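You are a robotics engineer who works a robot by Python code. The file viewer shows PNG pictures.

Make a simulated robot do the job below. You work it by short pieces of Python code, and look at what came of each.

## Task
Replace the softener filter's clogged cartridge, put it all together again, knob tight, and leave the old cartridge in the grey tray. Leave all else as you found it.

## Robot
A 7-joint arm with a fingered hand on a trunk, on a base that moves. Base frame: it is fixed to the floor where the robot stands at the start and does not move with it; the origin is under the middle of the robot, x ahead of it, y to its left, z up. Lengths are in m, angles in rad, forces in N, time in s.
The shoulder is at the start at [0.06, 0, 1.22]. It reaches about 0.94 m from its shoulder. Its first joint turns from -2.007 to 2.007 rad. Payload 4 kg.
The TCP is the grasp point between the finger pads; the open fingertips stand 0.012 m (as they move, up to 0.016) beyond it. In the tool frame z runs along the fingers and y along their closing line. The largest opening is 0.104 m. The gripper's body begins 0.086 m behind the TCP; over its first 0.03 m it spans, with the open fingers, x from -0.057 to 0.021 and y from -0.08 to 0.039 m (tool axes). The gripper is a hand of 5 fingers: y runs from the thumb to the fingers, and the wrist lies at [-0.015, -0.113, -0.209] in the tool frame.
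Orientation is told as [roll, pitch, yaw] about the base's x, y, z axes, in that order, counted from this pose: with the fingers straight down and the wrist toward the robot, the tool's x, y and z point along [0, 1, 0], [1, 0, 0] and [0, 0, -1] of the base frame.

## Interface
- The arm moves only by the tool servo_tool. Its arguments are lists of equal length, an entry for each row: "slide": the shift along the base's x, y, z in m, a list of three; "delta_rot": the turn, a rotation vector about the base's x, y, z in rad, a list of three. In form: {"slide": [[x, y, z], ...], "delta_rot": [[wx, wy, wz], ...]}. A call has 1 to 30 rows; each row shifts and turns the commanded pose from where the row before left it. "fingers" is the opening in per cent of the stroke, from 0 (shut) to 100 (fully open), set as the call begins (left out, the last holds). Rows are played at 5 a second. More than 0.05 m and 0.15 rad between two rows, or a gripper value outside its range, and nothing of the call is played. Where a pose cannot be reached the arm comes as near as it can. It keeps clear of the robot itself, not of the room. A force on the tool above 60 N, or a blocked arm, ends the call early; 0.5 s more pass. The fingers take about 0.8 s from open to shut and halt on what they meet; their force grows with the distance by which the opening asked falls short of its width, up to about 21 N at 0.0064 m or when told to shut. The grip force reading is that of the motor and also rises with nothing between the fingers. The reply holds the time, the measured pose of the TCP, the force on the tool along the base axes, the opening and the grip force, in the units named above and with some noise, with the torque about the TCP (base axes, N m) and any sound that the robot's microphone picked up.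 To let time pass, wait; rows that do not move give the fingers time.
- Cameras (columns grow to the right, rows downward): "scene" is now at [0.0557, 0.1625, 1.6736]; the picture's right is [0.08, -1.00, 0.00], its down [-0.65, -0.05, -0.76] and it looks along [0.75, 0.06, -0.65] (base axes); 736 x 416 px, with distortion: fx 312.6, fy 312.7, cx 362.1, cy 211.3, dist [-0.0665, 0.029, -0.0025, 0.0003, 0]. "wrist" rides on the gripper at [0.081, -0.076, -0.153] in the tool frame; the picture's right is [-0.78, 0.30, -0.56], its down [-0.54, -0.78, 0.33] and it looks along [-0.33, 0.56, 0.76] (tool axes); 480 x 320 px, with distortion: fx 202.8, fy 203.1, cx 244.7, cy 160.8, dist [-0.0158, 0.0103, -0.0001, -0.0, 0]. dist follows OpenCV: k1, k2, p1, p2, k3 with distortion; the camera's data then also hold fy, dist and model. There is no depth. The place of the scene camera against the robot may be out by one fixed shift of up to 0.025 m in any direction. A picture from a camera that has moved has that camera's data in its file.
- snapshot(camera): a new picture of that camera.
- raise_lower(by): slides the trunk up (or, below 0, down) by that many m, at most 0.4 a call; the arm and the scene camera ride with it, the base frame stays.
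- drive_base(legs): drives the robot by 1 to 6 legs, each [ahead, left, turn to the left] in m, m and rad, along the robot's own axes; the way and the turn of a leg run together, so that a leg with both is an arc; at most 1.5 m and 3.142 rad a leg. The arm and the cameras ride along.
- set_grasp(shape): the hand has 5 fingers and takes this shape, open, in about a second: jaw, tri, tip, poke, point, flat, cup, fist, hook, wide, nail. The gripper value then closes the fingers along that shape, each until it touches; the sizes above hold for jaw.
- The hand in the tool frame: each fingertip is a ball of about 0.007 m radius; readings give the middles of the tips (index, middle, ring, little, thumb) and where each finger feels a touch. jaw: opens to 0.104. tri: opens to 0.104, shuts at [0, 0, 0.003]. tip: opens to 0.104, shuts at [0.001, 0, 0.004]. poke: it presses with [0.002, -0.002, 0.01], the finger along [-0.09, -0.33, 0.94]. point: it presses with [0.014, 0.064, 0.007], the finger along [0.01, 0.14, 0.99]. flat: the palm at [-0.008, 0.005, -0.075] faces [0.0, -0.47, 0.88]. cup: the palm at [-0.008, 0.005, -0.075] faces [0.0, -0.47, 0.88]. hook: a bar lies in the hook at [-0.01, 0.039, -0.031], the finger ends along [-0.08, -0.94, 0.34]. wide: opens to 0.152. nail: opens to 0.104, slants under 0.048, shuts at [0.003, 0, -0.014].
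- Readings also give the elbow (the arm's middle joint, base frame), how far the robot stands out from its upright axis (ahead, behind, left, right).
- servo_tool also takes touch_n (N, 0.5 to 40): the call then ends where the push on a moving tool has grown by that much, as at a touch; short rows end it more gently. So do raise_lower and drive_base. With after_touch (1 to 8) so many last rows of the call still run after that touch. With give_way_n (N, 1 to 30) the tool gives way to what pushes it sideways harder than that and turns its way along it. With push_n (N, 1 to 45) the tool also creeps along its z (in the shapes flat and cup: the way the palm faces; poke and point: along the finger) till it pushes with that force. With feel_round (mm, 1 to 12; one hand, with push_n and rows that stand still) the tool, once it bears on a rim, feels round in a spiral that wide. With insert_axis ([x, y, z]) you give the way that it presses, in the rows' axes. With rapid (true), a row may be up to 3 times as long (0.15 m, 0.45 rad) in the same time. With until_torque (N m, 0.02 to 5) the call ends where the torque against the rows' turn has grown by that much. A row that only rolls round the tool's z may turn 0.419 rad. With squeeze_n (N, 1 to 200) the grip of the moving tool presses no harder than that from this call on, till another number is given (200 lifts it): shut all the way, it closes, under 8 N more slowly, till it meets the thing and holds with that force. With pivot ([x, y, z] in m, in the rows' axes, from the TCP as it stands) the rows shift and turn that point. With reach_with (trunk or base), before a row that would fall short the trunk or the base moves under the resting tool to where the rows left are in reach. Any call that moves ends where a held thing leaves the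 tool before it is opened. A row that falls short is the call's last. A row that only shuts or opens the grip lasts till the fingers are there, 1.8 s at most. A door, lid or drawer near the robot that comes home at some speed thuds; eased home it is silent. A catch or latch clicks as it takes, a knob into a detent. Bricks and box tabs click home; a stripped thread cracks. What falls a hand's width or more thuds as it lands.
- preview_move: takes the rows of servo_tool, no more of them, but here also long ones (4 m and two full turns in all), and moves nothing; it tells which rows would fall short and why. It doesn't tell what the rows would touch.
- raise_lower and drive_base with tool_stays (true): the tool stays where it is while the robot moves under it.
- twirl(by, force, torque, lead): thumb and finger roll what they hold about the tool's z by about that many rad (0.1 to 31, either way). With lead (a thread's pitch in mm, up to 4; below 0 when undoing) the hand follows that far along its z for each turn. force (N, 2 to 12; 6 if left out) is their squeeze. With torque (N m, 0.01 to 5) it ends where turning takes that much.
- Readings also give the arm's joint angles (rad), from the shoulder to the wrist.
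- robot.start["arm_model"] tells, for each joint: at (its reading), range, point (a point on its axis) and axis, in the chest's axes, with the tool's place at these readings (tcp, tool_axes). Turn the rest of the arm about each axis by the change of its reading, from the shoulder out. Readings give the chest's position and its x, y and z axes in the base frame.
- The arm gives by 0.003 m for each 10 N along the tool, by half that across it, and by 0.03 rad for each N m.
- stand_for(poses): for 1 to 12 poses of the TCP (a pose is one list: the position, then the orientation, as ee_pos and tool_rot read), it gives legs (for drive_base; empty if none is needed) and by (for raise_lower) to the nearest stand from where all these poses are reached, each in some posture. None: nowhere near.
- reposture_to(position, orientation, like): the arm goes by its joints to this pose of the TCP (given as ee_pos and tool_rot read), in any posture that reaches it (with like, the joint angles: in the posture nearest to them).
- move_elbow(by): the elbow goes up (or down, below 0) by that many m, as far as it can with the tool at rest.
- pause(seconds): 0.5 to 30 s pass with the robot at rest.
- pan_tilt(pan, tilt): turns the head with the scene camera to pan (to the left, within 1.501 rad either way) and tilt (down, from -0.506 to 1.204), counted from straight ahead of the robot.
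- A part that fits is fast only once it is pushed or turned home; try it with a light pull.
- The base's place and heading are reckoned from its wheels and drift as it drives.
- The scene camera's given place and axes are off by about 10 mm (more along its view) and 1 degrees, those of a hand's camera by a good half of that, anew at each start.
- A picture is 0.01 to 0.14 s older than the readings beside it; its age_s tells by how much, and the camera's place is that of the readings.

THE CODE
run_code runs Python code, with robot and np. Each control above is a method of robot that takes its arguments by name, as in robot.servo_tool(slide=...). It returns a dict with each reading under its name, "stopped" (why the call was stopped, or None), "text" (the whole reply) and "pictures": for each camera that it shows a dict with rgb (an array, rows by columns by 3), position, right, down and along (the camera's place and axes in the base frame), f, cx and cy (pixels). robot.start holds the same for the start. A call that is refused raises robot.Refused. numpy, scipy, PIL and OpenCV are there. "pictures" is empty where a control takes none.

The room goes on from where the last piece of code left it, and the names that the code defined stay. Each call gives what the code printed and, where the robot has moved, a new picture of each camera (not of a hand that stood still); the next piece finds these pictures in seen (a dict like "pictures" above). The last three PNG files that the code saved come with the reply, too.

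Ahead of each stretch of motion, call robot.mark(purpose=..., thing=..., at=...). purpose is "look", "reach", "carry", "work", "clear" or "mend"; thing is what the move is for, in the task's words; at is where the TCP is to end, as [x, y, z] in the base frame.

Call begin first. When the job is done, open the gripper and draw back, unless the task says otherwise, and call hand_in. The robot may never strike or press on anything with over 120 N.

Request:
begin()

```text
The code runs in /workdir/runs/start0.
clock: 0.0
ee_pos: [0.4332, -0.1836, 1.1884]
tool_rot: [-0.002, 0.001, 0.0]
wrist_force: [0.1, 0.6, 0.5]
torque: [-0.03, 0.01, 0.0]
opening: 0.1037
grip_force: 0.1
shape: jaw
fingertips: [[0.0064, 0.0582, 0.0032], [-0.0111, 0.0581, 0.0034], [-0.0277, 0.0593, 0.0003], [-0.043, 0.0562, -0.0192], [0.0, -0.0593, 0.0015]]
joint angles: [0.742, 0.061, 0.087, 2.023, 0.663, 0.628, -1.115]
elbow: [0.0741, -0.0153, 1.5696]
trunk travel left (down, up): [-0.8, 0.19]
robot x, y, heading: [-0.0013, -0.0002, -0.001]
stands out: [0.509, 0.276, 0.276, 0.276]
chest position: [0.0005, 0.0004, 1.2195]
chest axes: [[1.0, 0.0, -0.0007], [0.0, 1.0, -0.0002], [0.0007, 0.0002, 1.0]]
head pan, tilt: [0.082, 0.712]
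at 0 s; pictures: scene, wrist
```

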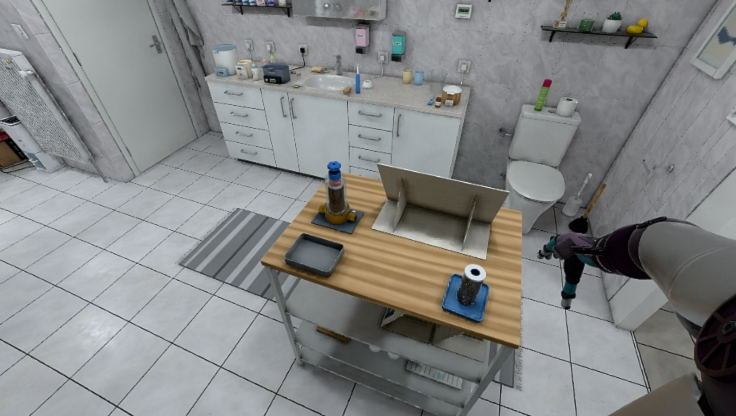

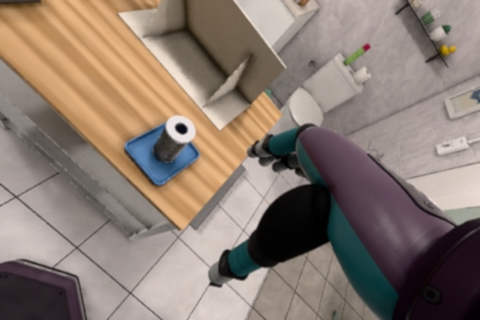

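```python
import numpy as np, cv2
from PIL import Image
print(robot.start.keys())
for k,v in robot.start.items():
    if k not in('pictures','text'): print(k,v)
for k,p in robot.start['pictures'].items():
    print(k,{a:b for a,b in p.items() if a!='rgb'})
p=robot.start['pictures']['scene']
def crop(p,x0,y0,x1,y1,s,name):
    im=Image.fromarray(p['rgb']).crop((x0,y0,x1,y1)).resize((int((x1-x0)*s),int((y1-y0)*s)),Image.BICUBIC); im.save(name)
crop(p,250,140,540,360,4,'a.png')
crop(p,295,150,385,250,10,'b.png')
```

```text
dict_keys(['stopped', 'text', 'clock', 'ee_pos', 'tool_rot', 'wrist_force', 'torque', 'opening', 'grip_force', 'shape', 'fingertips', 'joint angles', 'elbow', 'trunk travel left (down, up)', 'robot x, y, heading', 'stands out', 'chest position', 'chest axes', 'head pan, tilt', 'pictures', 'arm_model'])
stopped None
clock 0.0
ee_pos [0.4332, -0.1836, 1.1884]
tool_rot [-0.002, 0.001, 0.0]
wrist_force [0.1, 0.6, 0.5]
torque [-0.03, 0.01, 0.0]
opening 0.1037
grip_force 0.1
shape jaw
fingertips [[0.0064, 0.0582, 0.0032], [-0.0111, 0.0581, 0.0034], [-0.0277, 0.0593, 0.0003], [-0.043, 0.0562, -0.0192], [0.0, -0.0593, 0.0015]]
joint angles [0.742, 0.061, 0.087, 2.023, 0.663, 0.628, -1.115]
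elbow [0.0741, -0.0153, 1.5696]
trunk travel left (down, up) [-0.8, 0.19]
robot x, y, heading [-0.0013, -0.0002, -0.001]
stands out [0.509, 0.276, 0.276, 0.276]
chest position [0.0005, 0.0004, 1.2195]
chest axes [[1.0, 0.0, -0.0007], [0.0, 1.0, -0.0002], [0.0007, 0.0002, 1.0]]
head pan, tilt [0.082, 0.712]
arm_model {'at': [0.74124, 0.06056, 0.08727, 2.02266, 0.6627, 0.62884, -1.11544], 'range': [[-1.95477, 1.95477], [-0.31416, 2.70526], [-2.56563, 2.56563], [0.03491, 2.6529], [-2.86234, 2.86234], [-2.00713, 2.00713], [-3.00197, 3.00197]], 'point': [[0.0592, -0.0002, -0.0998], [0.0592, -0.0002, 0.0002], [0.0638, -0.0045, 0.105], [0.0746, -0.0146, 0.3495], [0.1522, -0.0737, 0.2947], [0.3173, -0.1995, 0.1781], [0.3595, -0.1994, 0.1222]], 'axis': [[0.0007, 0.0002, -1.0], [0.6752, 0.7376, 0.0006], [0.044, -0.0411, 0.9982], [0.6084, 0.7936, 0.0058], [0.6936, -0.5282, -0.4898], [0.7169, 0.4397, 0.541], [0.6023, 0.0001, -0.7982]], 'slides': [False, False, False, False, False, False, False], 'tcp': [0.4309, -0.1844, -0.0311], 'tool_axes': [[-0.0001, 1.0, 0.0001], [1.0, 0.0001, 0.0007], [0.0007, 0.0001, -1.0]]}
scene {'position': array([0.0557, 0.1625, 1.6736]), 'right': array([ 8.150e-02, -9.967e-01,  1.000e-04]), 'down': array([-0.6511, -0.0534, -0.7571]), 'along': array([ 0.7546,  0.0617, -0.6533]), 'f': 312.6, 'cx': 362.1, 'cy': 211.3, 'fy': 312.7, 'dist': array([-0.0665,  0.029 , -0.0025,  0.0003,  0.    ]), 'model': 'radial', 'age_s': 0.039}
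wrist {'position': array([ 0.3548, -0.1012,  1.3404]), 'right': array([ 0.2952, -0.7767,  0.5564]), 'down': array([-0.7771, -0.534 , -0.3332]), 'along': array([ 0.5559, -0.334 , -0.7612]), 'f': 202.8, 'cx': 244.7, 'cy': 160.8, 'fy': 203.1, 'dist': array([-0.0158,  0.0103, -0.0001, -0.    ,  0.    ]), 'model': 'radial', 'age_s': 0.039}
at 0 s; pictures: a.png, b.png
```

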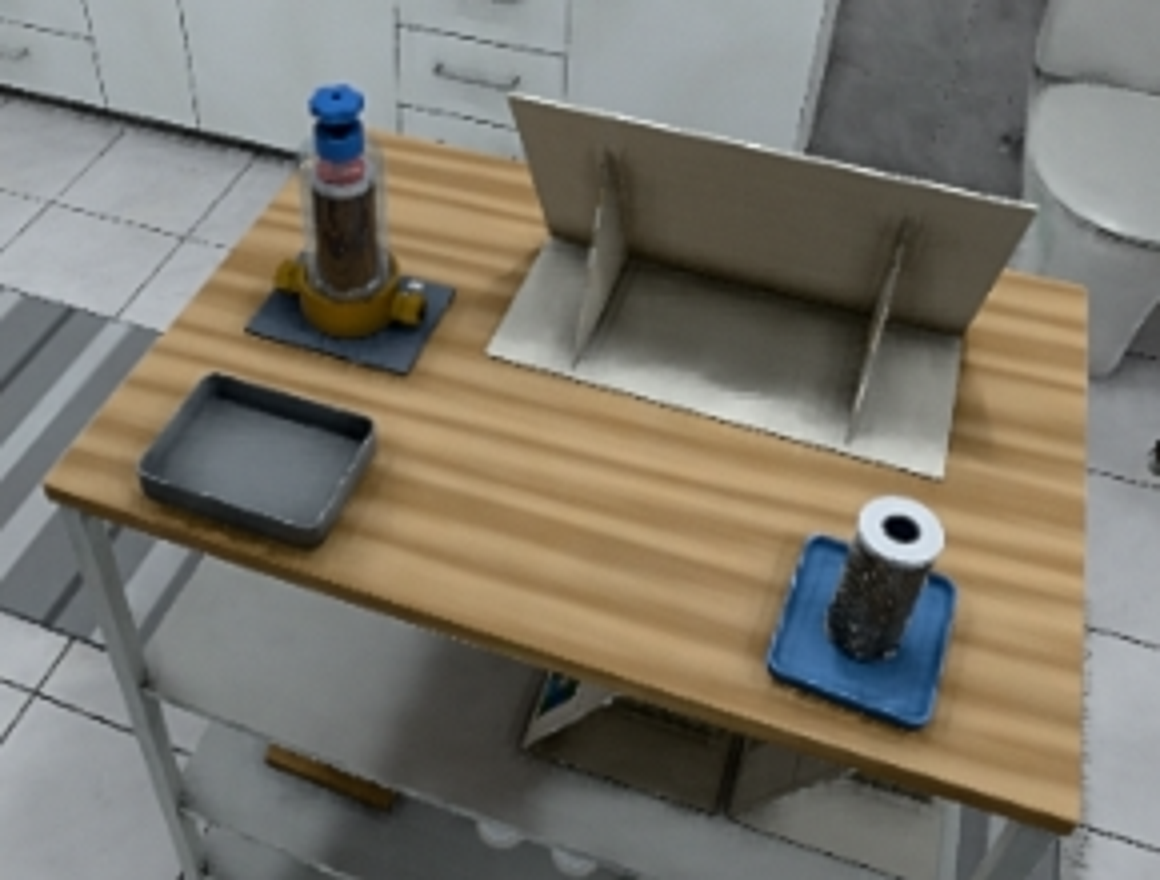

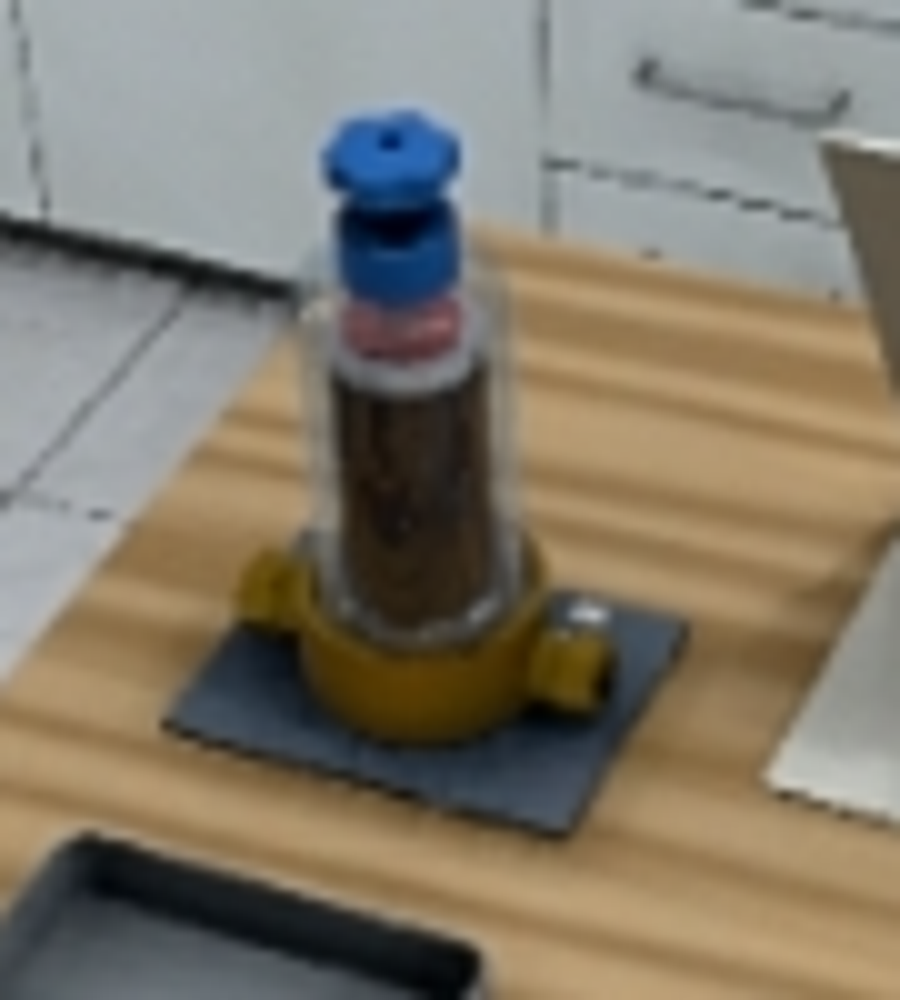

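```python
from scipy.spatial.transform import Rotation as Rot
from scipy.optimize import least_squares
def K(p): return np.array([[p['f'],0,p['cx']],[0,p.get('fy',p['f']),p['cy']],[0,0,1.]])
def Rc(p): return np.array([p['right'],p['down'],p['along']]).T
def ray(p,u,v):
    x=cv2.undistortPoints(np.array([[[u,v]]],float),K(p),np.array(p['dist'],float))[0,0]
    d=Rc(p)@np.array([x[0],x[1],1.]); return d/np.linalg.norm(d)
def proj(p,X):
    X=np.atleast_2d(np.array(X,float)); c=(X-p['position'])@Rc(p)
    return cv2.projectPoints(c,np.zeros(3),np.zeros(3),K(p),np.array(p['dist'],float))[0][:,0]
def onz(p,u,v,z):
    d=ray(p,u,v); return p['position']+d*(z-p['position'][2])/d[2]
def tri(obs):
    A=np.zeros((3,3));b=np.zeros(3)
    for p,u,v in obs:
        d=ray(p,u,v);M=np.eye(3)-np.outer(d,d);A+=M;b+=M@p['position']
    X=np.linalg.solve(A,b)
    return X,[np.round(proj(p,X)[0]-[u,v],1) for p,u,v in obs]
def snap(cam,n=6):
    ps=[robot.snapshot(camera=cam)['pictures'][cam] for i in range(n)]
    q=dict(ps[-1]); q['rgb']=np.clip(np.mean([x['rgb'].astype(float) for x in ps],0)+.5,0,255).astype(np.uint8); return q
def crop(p,x0,y0,x1,y1,s,name,grid=10,pts=None,gamma=1.0):
    a=p['rgb'][max(y0,0):y1,max(x0,0):x1]; x0=max(x0,0);y0=max(y0,0)
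    if gamma!=1: a=(255*(a/255.)**gamma).astype(np.uint8)
    im=cv2.resize(a,None,fx=s,fy=s,interpolation=cv2.INTER_CUBIC)
    if grid:
        for x in range((x0+grid-1)//grid*grid,x1,grid):
            X=int((x-x0+.5)*s); cv2.line(im,(X,0),(X,8),(255,255,0),1); cv2.putText(im,str(x),(X-12,20),0,.4,(255,255,0),1)
        for y in range((y0+grid-1)//grid*grid,y1,grid):
            Y=int((y-y0+.5)*s); cv2.line(im,(0,Y),(8,Y),(255,255,0),1); cv2.putText(im,str(y),(10,Y+4),0,.4,(255,255,0),1)
    if pts is not None:
        for u,v in pts: cv2.circle(im,(int((u-x0+.5)*s),int((v-y0+.5)*s)),1,(0,255,0),-1)
    Image.fromarray(im).save(name)
S0=snap('scene',8);W0=snap('wrist',8)
crop(S0,430,240,540,360,8,'a.png')
crop(W0,100,80,300,240,5,'b.png')
crop(S0,305,155,370,240,12,'c.png',gamma=.8)
print(robot.snapshot(camera='scene')['text'])
```

```text
taken
at 0 s; pictures: a.png, b.png, c.png
```

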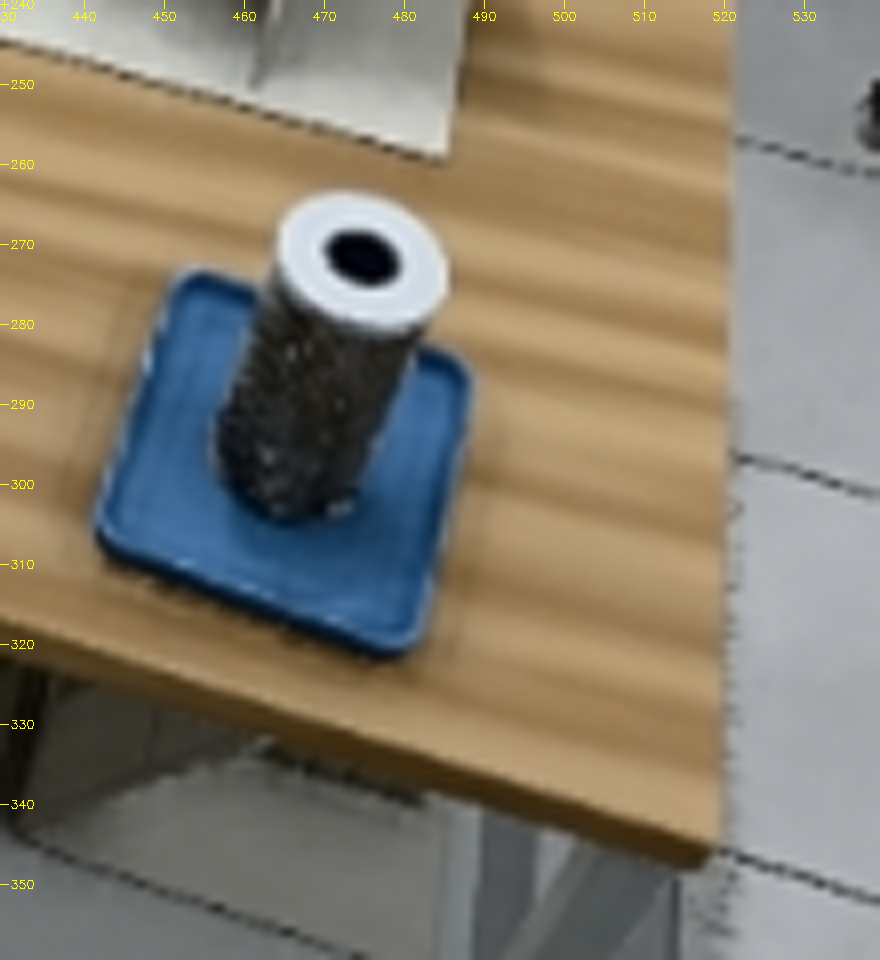

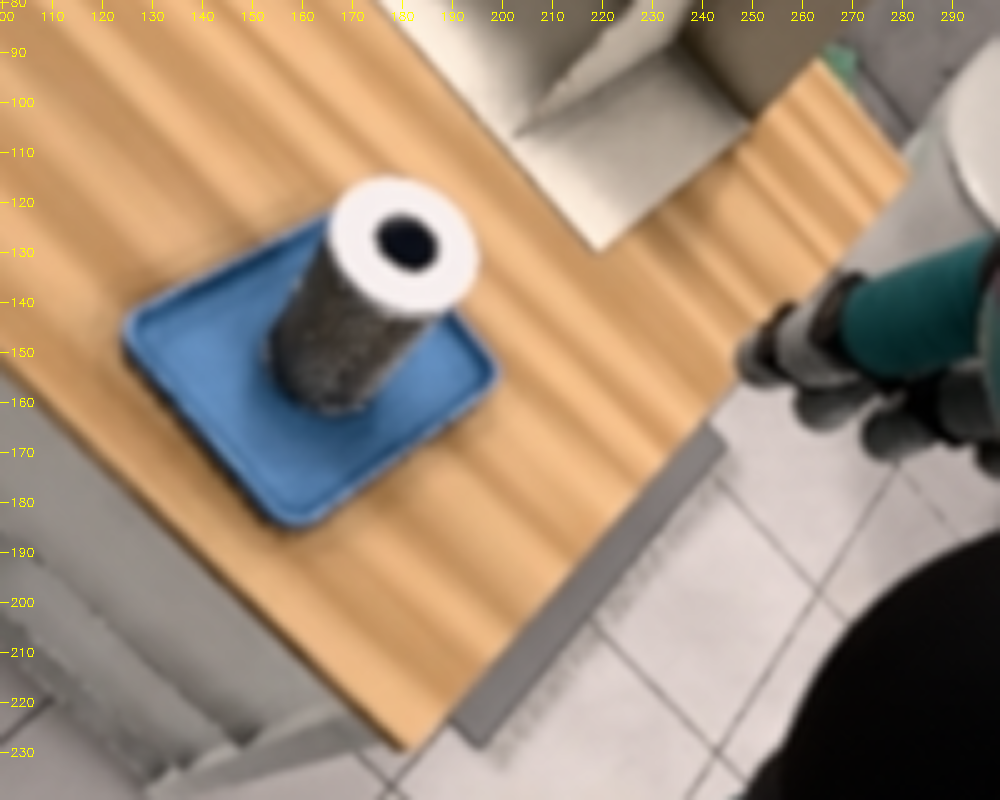

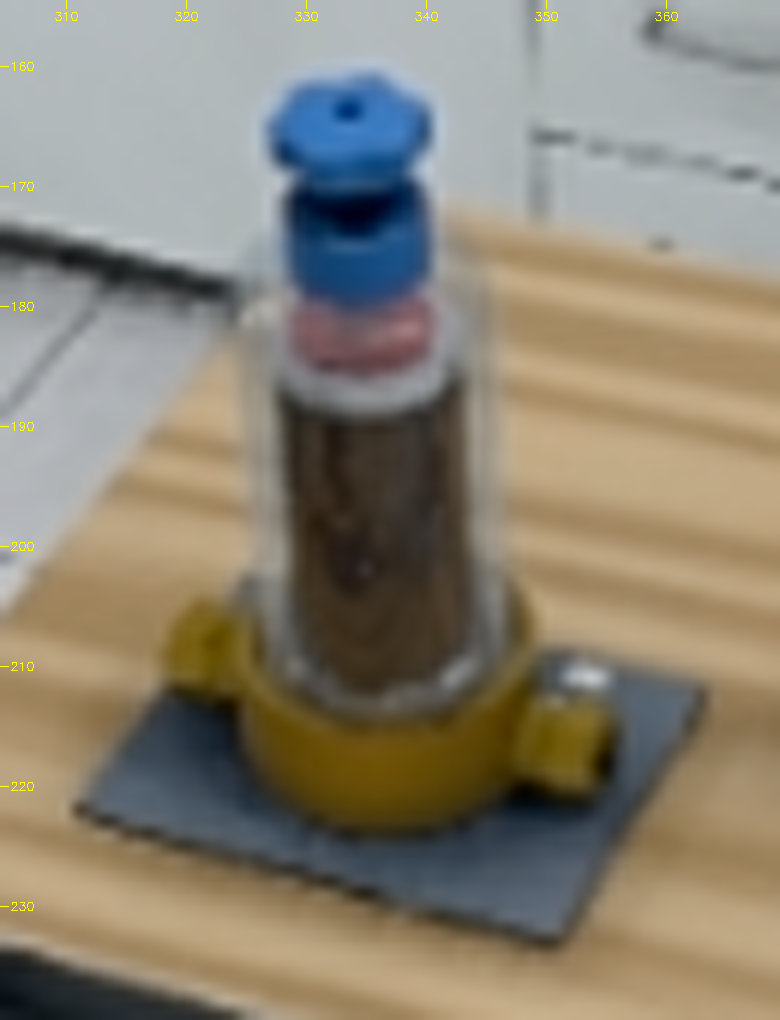

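```python
np.set_printoptions(precision=4,suppress=True,linewidth=160)
print('cart top',tri([(S0,474.7,272),(W0,180,128.5)]))
print('corner near',tri([(S0,519.3,345.3),(W0,181,229.5)]))
print('sheet corner',tri([(S0,485.3,259.3),(W0,219.3,130)]))
print('corner far',tri([(S0,521.5,211.5),(W0,281.5,114.5)]))
print('gusset',tri([(S0,461.7,250.3),(W0,202.5,106.5)]))
for zt in (0.84,0.86,0.88):
    print(zt)
    for n,(u,v) in dict(nl=(261,261),nr=(519.3,345.3),fr=(521.5,211.5),fl=(330,169.5),pl1=(310.7,221.7),pl2=(351,232.7),pl3=(363.5,211.5),cartb=(465.5,296.5),sh1=(371.5,228),sh2=(485.3,259.3),sh3=(491,223),t1=(285,257),t2=(328,274),t3=(344,245),t4=(303,233)).items():
        print('  ',n,onz(S0,u,v,zt))
```

```text
cart top (array([ 0.5876, -0.0979,  1.007 ]), [array([1.4, 4. ]), array([ 1.5, -5.7])])
corner near (array([ 0.4361, -0.2017,  0.9301]), [array([2.6, 1.4]), array([-1.6, -2.8])])
sheet corner (array([ 0.7474, -0.1921,  0.8779]), [array([0.9, 3.6]), array([ 1.5, -3.8])])
corner far (array([ 1.1724, -0.4719,  0.7444]), [array([-1.5,  1.8]), array([ 2. , -0.6])])
gusset (array([ 0.7819, -0.1174,  0.8787]), [array([0.2, 3.4]), array([ 1.9, -3.5])])
0.84
   nl [0.7261 0.5696 0.84  ]
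   nr [ 0.4857 -0.2398  0.84  ]
   fr [ 1.0698 -0.4166  0.84  ]
   fl [1.3141 0.4212 0.84  ]
   pl1 [0.9394 0.4379 0.84  ]
   pl2 [0.8916 0.273  0.84  ]
   pl3 [1.0178 0.2354 0.84  ]
   cartb [ 0.6374 -0.1148  0.84  ]
   sh1 [0.9235 0.1972 0.84  ]
   sh2 [ 0.7968 -0.2094  0.84  ]
   sh3 [ 0.9888 -0.2721  0.84  ]
   t1 [0.7516 0.4908 0.84  ]
   t2 [0.6913 0.3282 0.84  ]
   t3 [0.8264 0.2915 0.84  ]
   t4 [0.8747 0.4541 0.84  ]
0.86
   nl [0.71   0.5599 0.86  ]
   nr [ 0.4754 -0.2302  0.86  ]
   fr [ 1.0455 -0.4027  0.86  ]
   fl [1.2839 0.415  0.86  ]
   pl1 [0.9182 0.4313 0.86  ]
   pl2 [0.8715 0.2703 0.86  ]
   pl3 [0.9947 0.2337 0.86  ]
   cartb [ 0.6234 -0.1081  0.86  ]
   sh1 [0.9027 0.1963 0.86  ]
   sh2 [ 0.7791 -0.2005  0.86  ]
   sh3 [ 0.9664 -0.2617  0.86  ]
   t1 [0.7349 0.4829 0.86  ]
   t2 [0.676  0.3242 0.86  ]
   t3 [0.8079 0.2884 0.86  ]
   t4 [0.8551 0.4471 0.86  ]
0.88
   nl [0.6939 0.5501 0.88  ]
   nr [ 0.4651 -0.2205  0.88  ]
   fr [ 1.0212 -0.3888  0.88  ]
   fl [1.2537 0.4088 0.88  ]
   pl1 [0.897  0.4246 0.88  ]
   pl2 [0.8515 0.2677 0.88  ]
   pl3 [0.9716 0.2319 0.88  ]
   cartb [ 0.6095 -0.1015  0.88  ]
   sh1 [0.8819 0.1955 0.88  ]
   sh2 [ 0.7613 -0.1915  0.88  ]
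   sh3 [ 0.944  -0.2513  0.88  ]
   t1 [0.7182 0.4751 0.88  ]
   t2 [0.6608 0.3202 0.88  ]
   t3 [0.7894 0.2853 0.88  ]
   t4 [0.8354 0.4401 0.88  ]
at 0 s; pictures: none, as the robot has not moved
```

```python
R0=np.array([[0,1,0],[1,0,0],[0,0,-1.]]).T
def Rtool(rpy): return Rot.from_euler('xyz',rpy).as_matrix()@R0
st=robot.start
tips=np.array(st['ee_pos'])+np.array(st['fingertips'])@Rtool(st['tool_rot']).T
print(proj(S0,tips),proj(W0,tips))
crop(S0,520,220,620,320,9,'a.png',pts=proj(S0,tips))
crop(S0,250,245,350,385,7,'b.png',gamma=.8)
crop(W0,190,110,340,310,5,'c.png',pts=proj(W0,tips),gamma=.7)
```

```text
[[544.591  261.8827]
 [553.1159 262.4079]
 [561.6304 261.3727]
 [573.9904 256.5671]
 [571.5973 312.3823]] [[256.6764 148.0093]
 [268.4773 156.8835]
 [281.3236 163.0439]
 [303.5123 166.9174]
 [224.1819 265.6492]]
at 0 s; pictures: a.png, b.png, c.png
```

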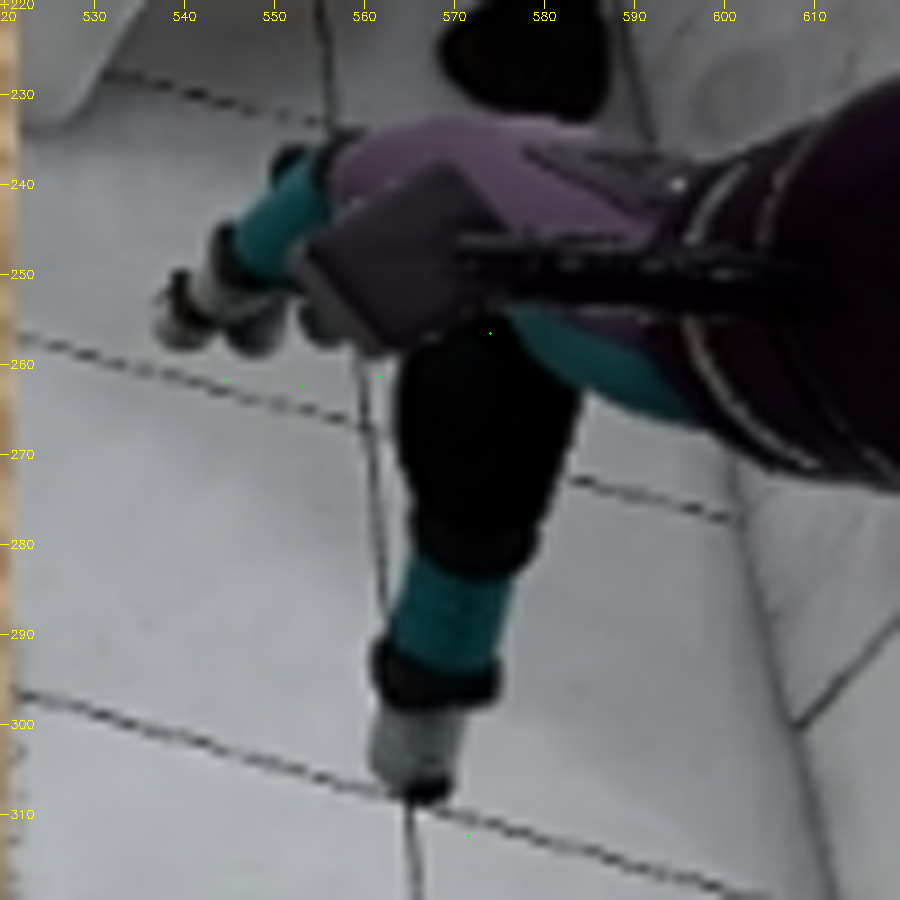

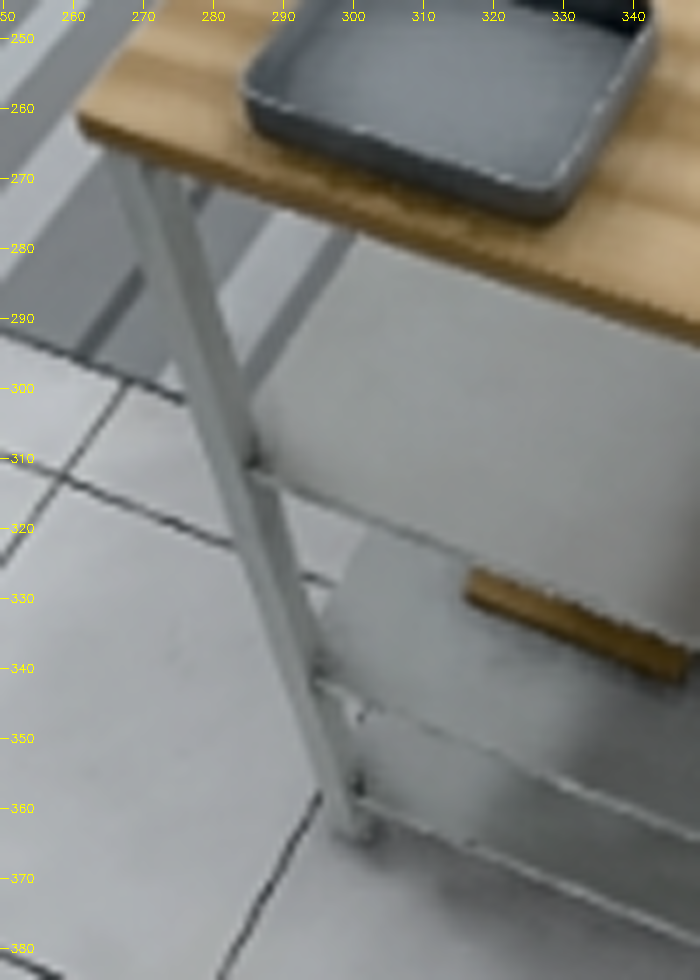

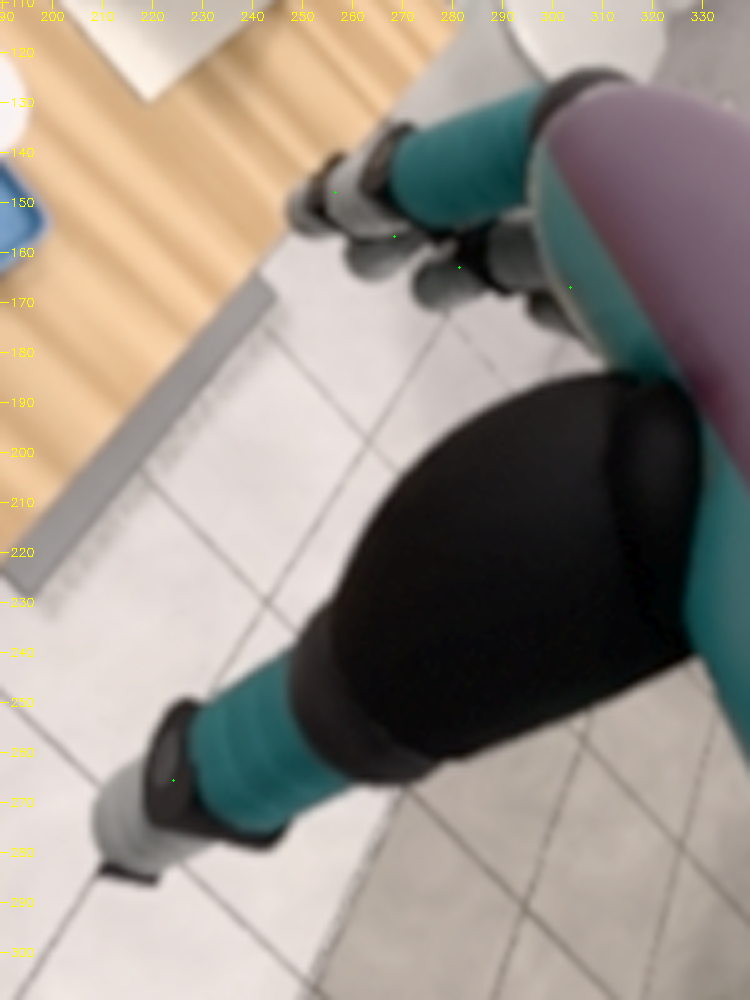

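```python
f=onz(S0,299.5,364,0);print('foot',f)
for z in (0.78,0.8,0.82,0.84,0.86): print(z,onz(S0,270,266,z),onz(S0,261,261,z+0.025))
h=np.arctan2(-0.235,0.79);print(h)
n=np.array([np.cos(h),np.sin(h)]);t=np.array([-n[1],n[0]])
zt=0.86
# filter axis
for zz in (0.87,):
    c=onz(S0,336.5,216.5,zz);print(c)
for z in (1.05,1.08,1.1,1.12): print(z,onz(S0,333.5,163.7,z))
for z in (0.96,0.98,1.0): print(z,onz(S0,474.7,272,z),onz(W0,180,128.5,z))
print(onz(W0,181,229.5,zt),onz(W0,219.3,130,zt))
```

```text
foot [0.7265 0.55   0.    ]
0.78 [0.7542 0.5581 0.78  ] [0.7543 0.5867 0.805 ]
0.8 [0.7386 0.5493 0.8   ] [0.7382 0.577  0.825 ]
0.82 [0.7229 0.5404 0.82  ] [0.7221 0.5672 0.845 ]
0.84 [0.7073 0.5316 0.84  ] [0.706  0.5574 0.865 ]
0.86 [0.6917 0.5227 0.86  ] [0.6899 0.5476 0.885 ]
-0.28913256856427266
[0.9452 0.3344 0.87  ]
1.05 [1.0368 0.3493 1.05  ]
1.08 [0.9896 0.3403 1.08  ]
1.1 [0.9581 0.3343 1.1   ]
1.12 [0.9266 0.3283 1.12  ]
0.96 [ 0.6394 -0.1149  0.96  ] [ 0.6061 -0.1015  0.96  ]
0.98 [ 0.623  -0.1071  0.98  ] [ 0.5929 -0.1015  0.98  ]
1.0 [ 0.6067 -0.0994  1.    ] [ 0.5797 -0.1015  1.    ]
[ 0.446 -0.225  0.86 ] [ 0.7468 -0.197   0.86  ]
at 0 s; pictures: none, as the robot has not moved
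```

```python
AM=robot.start['arm_model'];q0=np.array(AM['at']);PT=np.array(AM['point']);AX=np.array(AM['axis']);AX/=np.linalg.norm(AX,axis=1)[:,None];RG=np.array(AM['range'])
def fk(q):
    R=np.eye(3);p=np.zeros(3);js=[]
    for i in range(7):
        js.append(R@PT[i]+p)
        Ri=Rot.from_rotvec(AX[i]*(q[i]-q0[i])).as_matrix()
        p=p+R@(PT[i]-Ri@PT[i]);R=R@Ri
    return R@np.array(AM['tcp'])+p,R@np.array(AM['tool_axes']).T,np.array(js)
def ik(P,R,qi,w=0.002):
    def f(q):
        p,r,_=fk(q);return np.r_[p-P,0.3*Rot.from_matrix(r@R.T).as_rotvec(),w*(q-qi)]
    s=least_squares(f,np.clip(qi,RG[:,0]+.021,RG[:,1]-.021),bounds=(RG[:,0]+.02,RG[:,1]-.02));return s.x,np.linalg.norm(s.fun[:6])
def Rz(a): return Rot.from_rotvec([0,0,a]).as_matrix()
def Ry(a): return Rot.from_rotvec([0,a,0]).as_matrix()
def Rx(a): return Rot.from_rotvec([a,0,0]).as_matrix()
for fy in (0.17,0.08):
  print('filter y',fy)
  P=np.array([0.655,fy,1.10-1.22])
  for sg in (1,-1):
    q=ik(P,R0,q0)[0]
    for a in np.arange(0,2.5,0.3)*sg:
        q,e=ik(P,Rz(a)@R0,q);print(round(a,1),q.round(2),round(e,4),fk(q)[2][3].round(2))
```

```text
filter y 0.17
0.0 [-0.7   0.73 -0.59  1.49  0.41  0.41  0.04] 0.0 [0.24 0.15 0.26]
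0.3 [-0.41  0.67 -0.25  1.49  0.47  0.39 -0.41] 0.0 [0.26 0.09 0.28]
0.6 [-0.17  0.68  0.02  1.44  0.54  0.48 -0.83] 0.0 [0.28 0.04 0.27]
0.9 [-0.03  0.75  0.16  1.34  0.55  0.66 -1.15] 0.0 [0.3  0.01 0.26]
1.2 [ 0.03  0.83  0.24  1.19  0.51  0.88 -1.38] 0.0 [ 0.32 -0.01  0.24]
1.5 [ 0.05  0.93  0.29  1.01  0.45  1.13 -1.57] 0.0 [ 0.34 -0.01  0.21]
1.8 [ 0.02  1.05  0.31  0.79  0.38  1.39 -1.74] 0.0 [ 0.36 -0.01  0.17]
2.1 [-0.04  1.19  0.32  0.52  0.31  1.68 -1.91] 0.0 [0.38 0.01 0.13]
2.4 [-0.12  1.38  0.45  0.14  0.11  1.99 -2.08] 0.0042 [0.4  0.04 0.07]
-0.0 [-0.7   0.73 -0.59  1.49  0.41  0.41  0.04] 0.0 [0.24 0.15 0.26]
-0.3 [-0.9   0.85 -0.86  1.44  0.39  0.54  0.44] 0.0 [0.22 0.21 0.23]
-0.6 [-0.99  0.99 -1.02  1.34  0.38  0.75  0.79] 0.0 [0.22 0.24 0.19]
-0.9 [-0.99  1.1  -1.11  1.2   0.37  1.    1.1 ] 0.0 [0.23 0.26 0.16]
-1.2 [-0.93  1.19 -1.15  1.02  0.39  1.27  1.37] 0.0 [0.25 0.26 0.13]
-1.5 [-0.83  1.26 -1.16  0.8   0.42  1.55  1.63] 0.0 [0.28 0.24 0.11]
-1.8 [-0.68  1.33 -1.14  0.52  0.48  1.84  1.92] 0.0 [0.32 0.21 0.09]
-2.1 [-0.49  1.28 -0.5   0.36  0.03  1.99  2.33] 0.0117 [0.35 0.16 0.1 ]
-2.4 [-0.44  1.23 -0.31  0.44  0.    1.99  2.64] 0.0341 [0.36 0.14 0.12]
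filter y 0.08
0.0 [-0.44  0.65 -0.44  1.57  0.46  0.35 -0.21] 0.0 [0.25 0.09 0.28]
0.3 [-0.14  0.62 -0.11  1.55  0.54  0.39 -0.67] 0.0 [0.26 0.03 0.28]
0.6 [ 0.06  0.66  0.1   1.47  0.59  0.53 -1.04] 0.0 [ 0.27 -0.01  0.28]
0.9 [ 0.16  0.74  0.2   1.36  0.57  0.74 -1.31] 0.0 [ 0.29 -0.04  0.26]
1.2 [ 0.2   0.83  0.26  1.21  0.51  0.97 -1.51] 0.0 [ 0.31 -0.05  0.24]
1.5 [ 0.2   0.93  0.3   1.02  0.44  1.21 -1.68] 0.0 [ 0.33 -0.06  0.21]
1.8 [ 0.17  1.04  0.32  0.81  0.36  1.46 -1.85] 0.0 [ 0.36 -0.05  0.18]
2.1 [ 0.1   1.17  0.32  0.57  0.28  1.73 -2.03] 0.0 [ 0.38 -0.03  0.14]
2.4 [ 0.04  1.31  0.46  0.28  0.06  1.99 -2.21] 0.0023 [ 0.4  -0.01  0.09]
-0.0 [-0.44  0.65 -0.44  1.57  0.46  0.35 -0.21] 0.0 [0.25 0.09 0.28]
-0.3 [-0.72  0.76 -0.77  1.55  0.43  0.44  0.22] 0.0 [0.24 0.16 0.25]
-0.6 [-0.87  0.9  -0.99  1.47  0.41  0.62  0.6 ] 0.0 [0.24 0.21 0.22]
-0.9 [-0.91  1.03 -1.12  1.36  0.4   0.85  0.93] 0.0 [0.24 0.24 0.18]
-1.2 [-0.88  1.13 -1.18  1.2   0.41  1.11  1.21] 0.0 [0.26 0.24 0.15]
-1.5 [-0.8   1.21 -1.21  1.02  0.43  1.37  1.47] 0.0 [0.29 0.24 0.12]
-1.8 [-0.69  1.27 -1.21  0.81  0.47  1.64  1.74] 0.0 [0.32 0.21 0.1 ]
-2.1 [-0.54  1.33 -1.18  0.56  0.54  1.9   2.03] 0.0 [0.35 0.18 0.09]
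-2.4 [-0.34  1.23 -0.42  0.46  0.02  1.99  2.49] 0.0127 [0.37 0.11 0.12]
at 0 s; pictures: none, as the robot has not moved
```

```python
LOG=[]
def rep(r,full=False):
    global cur
    cur=r;LOG.append({k:v for k,v in r.items() if k!='pictures'})
    if full: print(r['text'])
    else:
        first=[l for l in r['text'].split('\n') if not any(l.startswith(k) for k in ('clock','ee_pos','tool_rot','wrist_force','torque','opening','grip_force','shape','fingertips','joint angles','elbow','trunk travel','robot x','stands out','chest','head pan'))]
        print('t',r['clock'],'pos',r['ee_pos'],'rot',r['tool_rot'],'F',r['wrist_force'],'T',r['torque'],'open',r['opening'],'grip',r['grip_force'],'stopped',r['stopped'],first)
    return r
d=0.15*n+0.44*t;th=h
V=np.array([[np.sin(th),-(1-np.cos(th))],[1-np.cos(th),np.sin(th)]])/th
al=np.linalg.solve(V,d);print(d,al)
tcp_end=d+Rz(h)[:2,:2]@np.array([0.433,-0.184])
robot.mark(purpose='reach',thing='softener filter',at=[float(tcp_end[0]),float(tcp_end[1]),1.188])
r=rep(robot.drive_base(legs=[[float(al[0]),float(al[1]),float(th)]]),True)
S1=snap('scene',8);W1=snap('wrist',8);r1=r
print({a:b for a,b in S1.items() if a!='rgb'})
```

```text
[0.2692 0.379 ] [0.2126 0.4152]
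clock: 2.9
ee_pos: [0.6331, 0.079, 1.1888]
tool_rot: [0.0, 0.002, -0.287]
wrist_force: [0.8, 0.2, -0.5]
torque: [0.02, 0.04, 0.01]
opening: 0.1036
grip_force: 0.1
shape: jaw
fingertips: [[0.0064, 0.0582, 0.0032], [-0.0111, 0.0581, 0.0034], [-0.0277, 0.0593, 0.0003], [-0.043, 0.0562, -0.0192], [0.0, -0.0593, 0.0015]]
joint angles: [0.74, 0.061, 0.087, 2.021, 0.66, 0.628, -1.114]
elbow: [0.3376, 0.3415, 1.5674]
trunk travel left (down, up): [-0.8, 0.19]
robot x, y, heading: [0.2743, 0.3794, -0.287]
stands out: [0.509, 0.276, 0.276, 0.276]
chest position: [0.2704, 0.3773, 1.219]
chest axes: [[0.9594, -0.2821, -0.0004], [0.2821, 0.9594, 0.0004], [0.0003, -0.0005, 1.0]]
head pan, tilt: [0.082, 0.712]
{'position': array([0.368 , 0.5167, 1.6737]), 'right': array([-0.203 , -0.9792, -0.0004]), 'down': array([-0.6394,  0.1329, -0.7573]), 'along': array([ 0.7416, -0.1535, -0.6531]), 'f': 312.6, 'cx': 362.1, 'cy': 211.3, 'fy': 312.7, 'dist': array([-0.0665,  0.029 , -0.0025,  0.0003,  0.    ]), 'model': 'radial', 'age_s': 0.053}
at 3 s; pictures: scene, wrist
```

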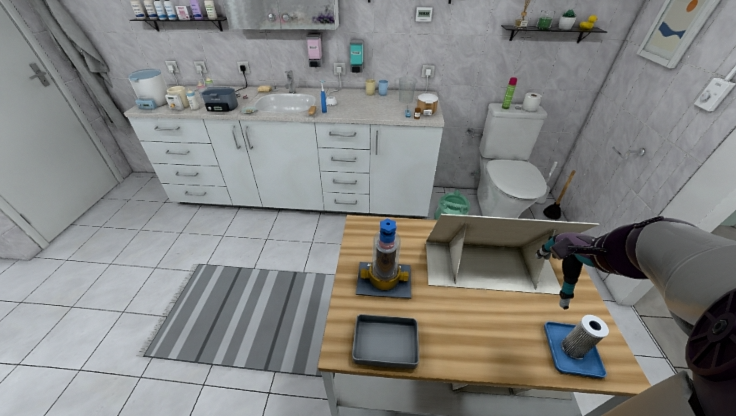

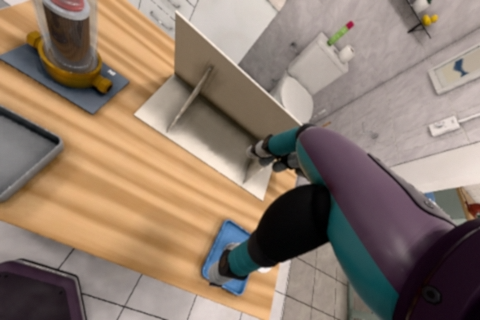

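```python
crop(S1,350,210,425,305,11,'a.png',gamma=.8)
crop(W1,0,0,145,125,7,'b.png',gamma=.8)
crop(S1,530,300,660,400,8,'c.png',gamma=.8)
```

```text
at 3 s; pictures: a.png, b.png, c.png
```

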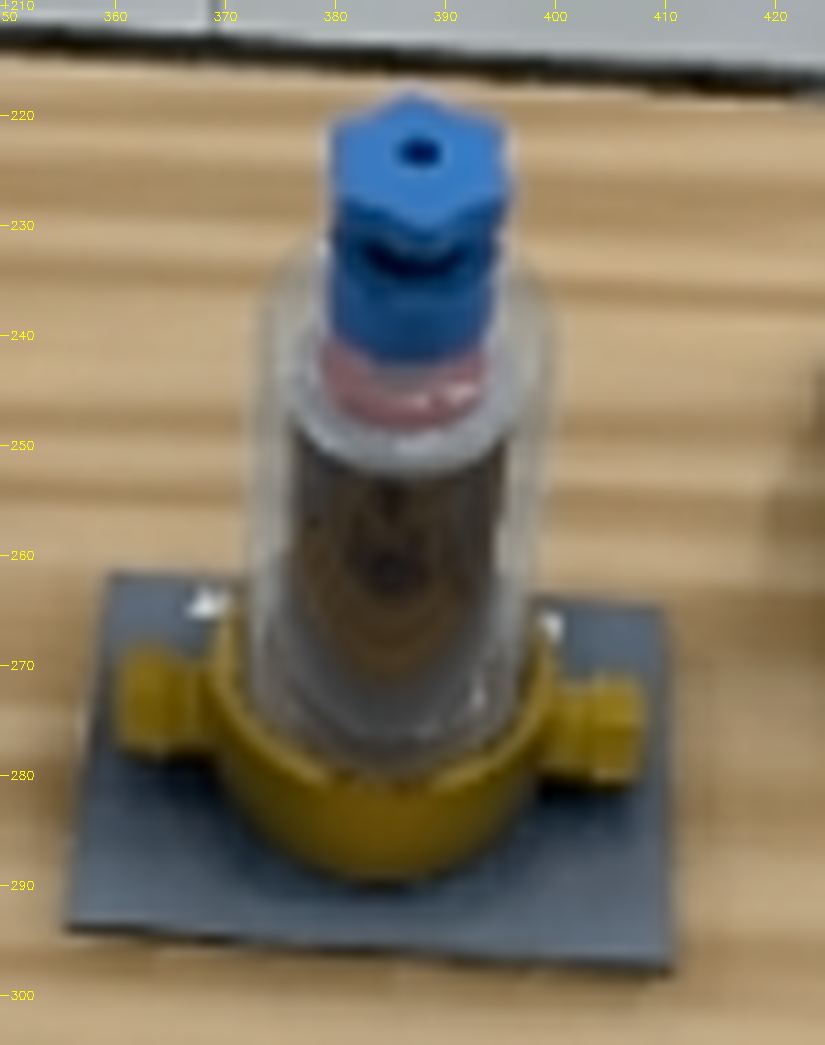

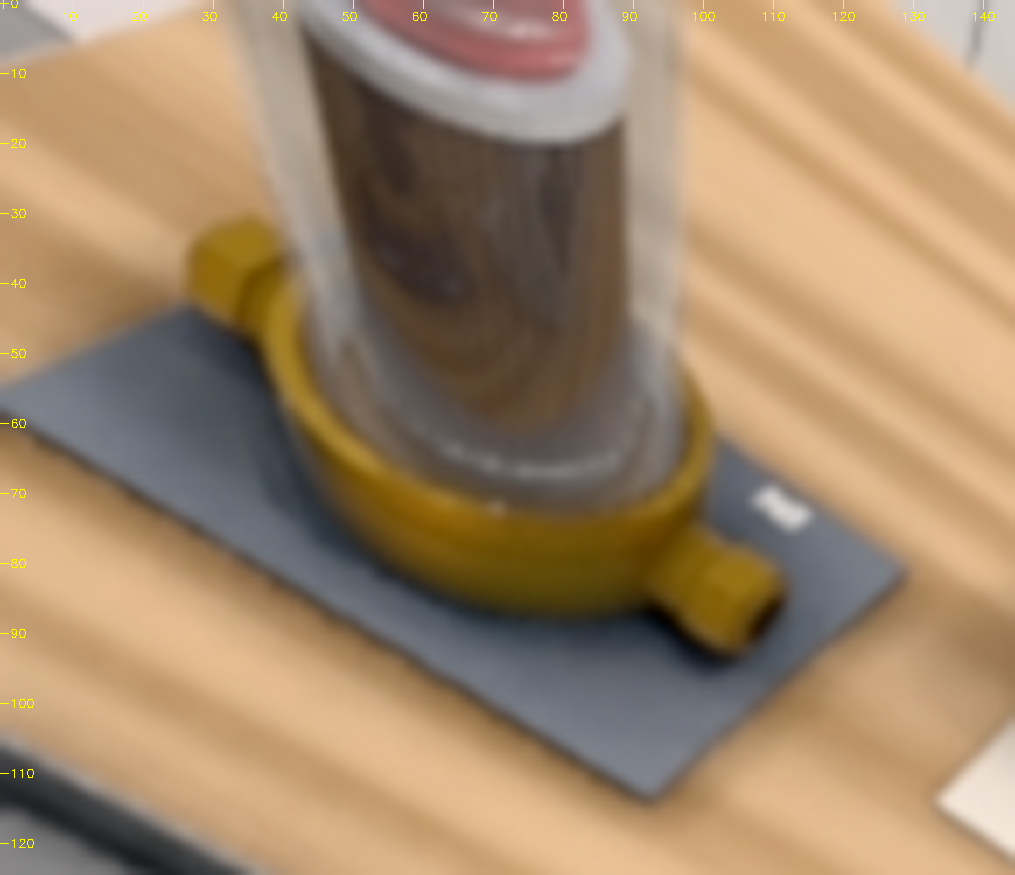

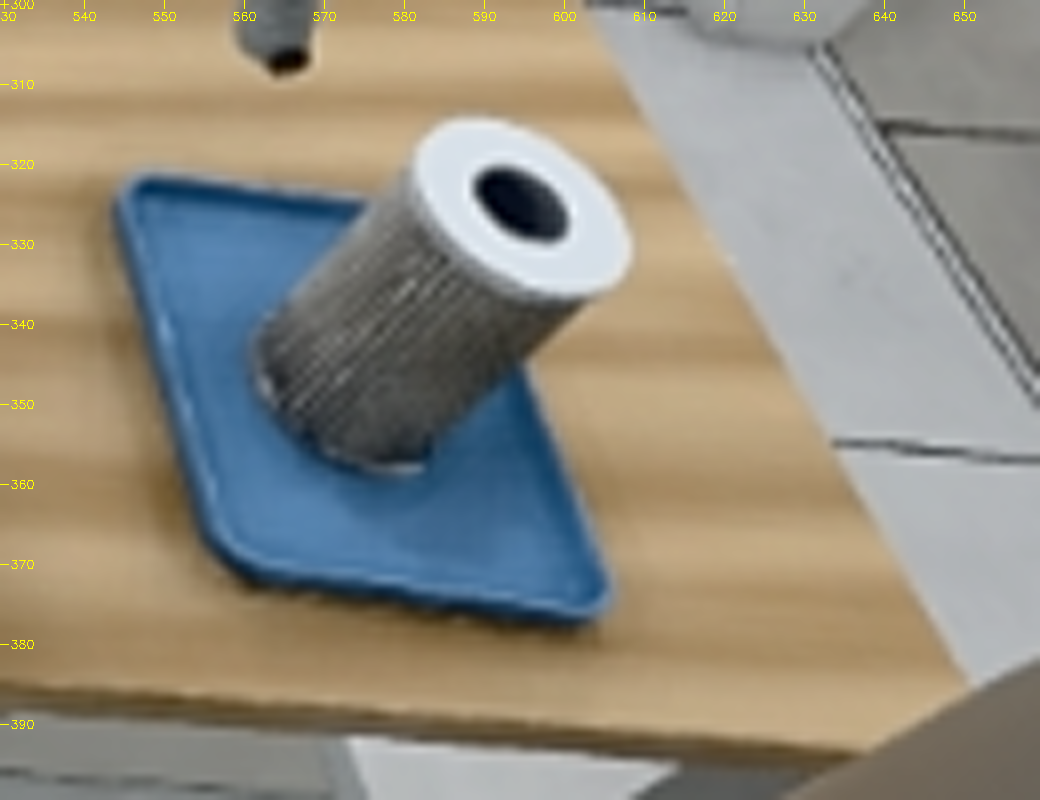

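```python
crop(S1,310,205,610,400,4,'a.png',gamma=.9)
crop(W1,120,0,310,200,5,'b.png',gamma=.9)
crop(S0,360,155,530,270,7,'c.png',gamma=.9)
```

```text
at 3 s; pictures: a.png, b.png, c.png
```

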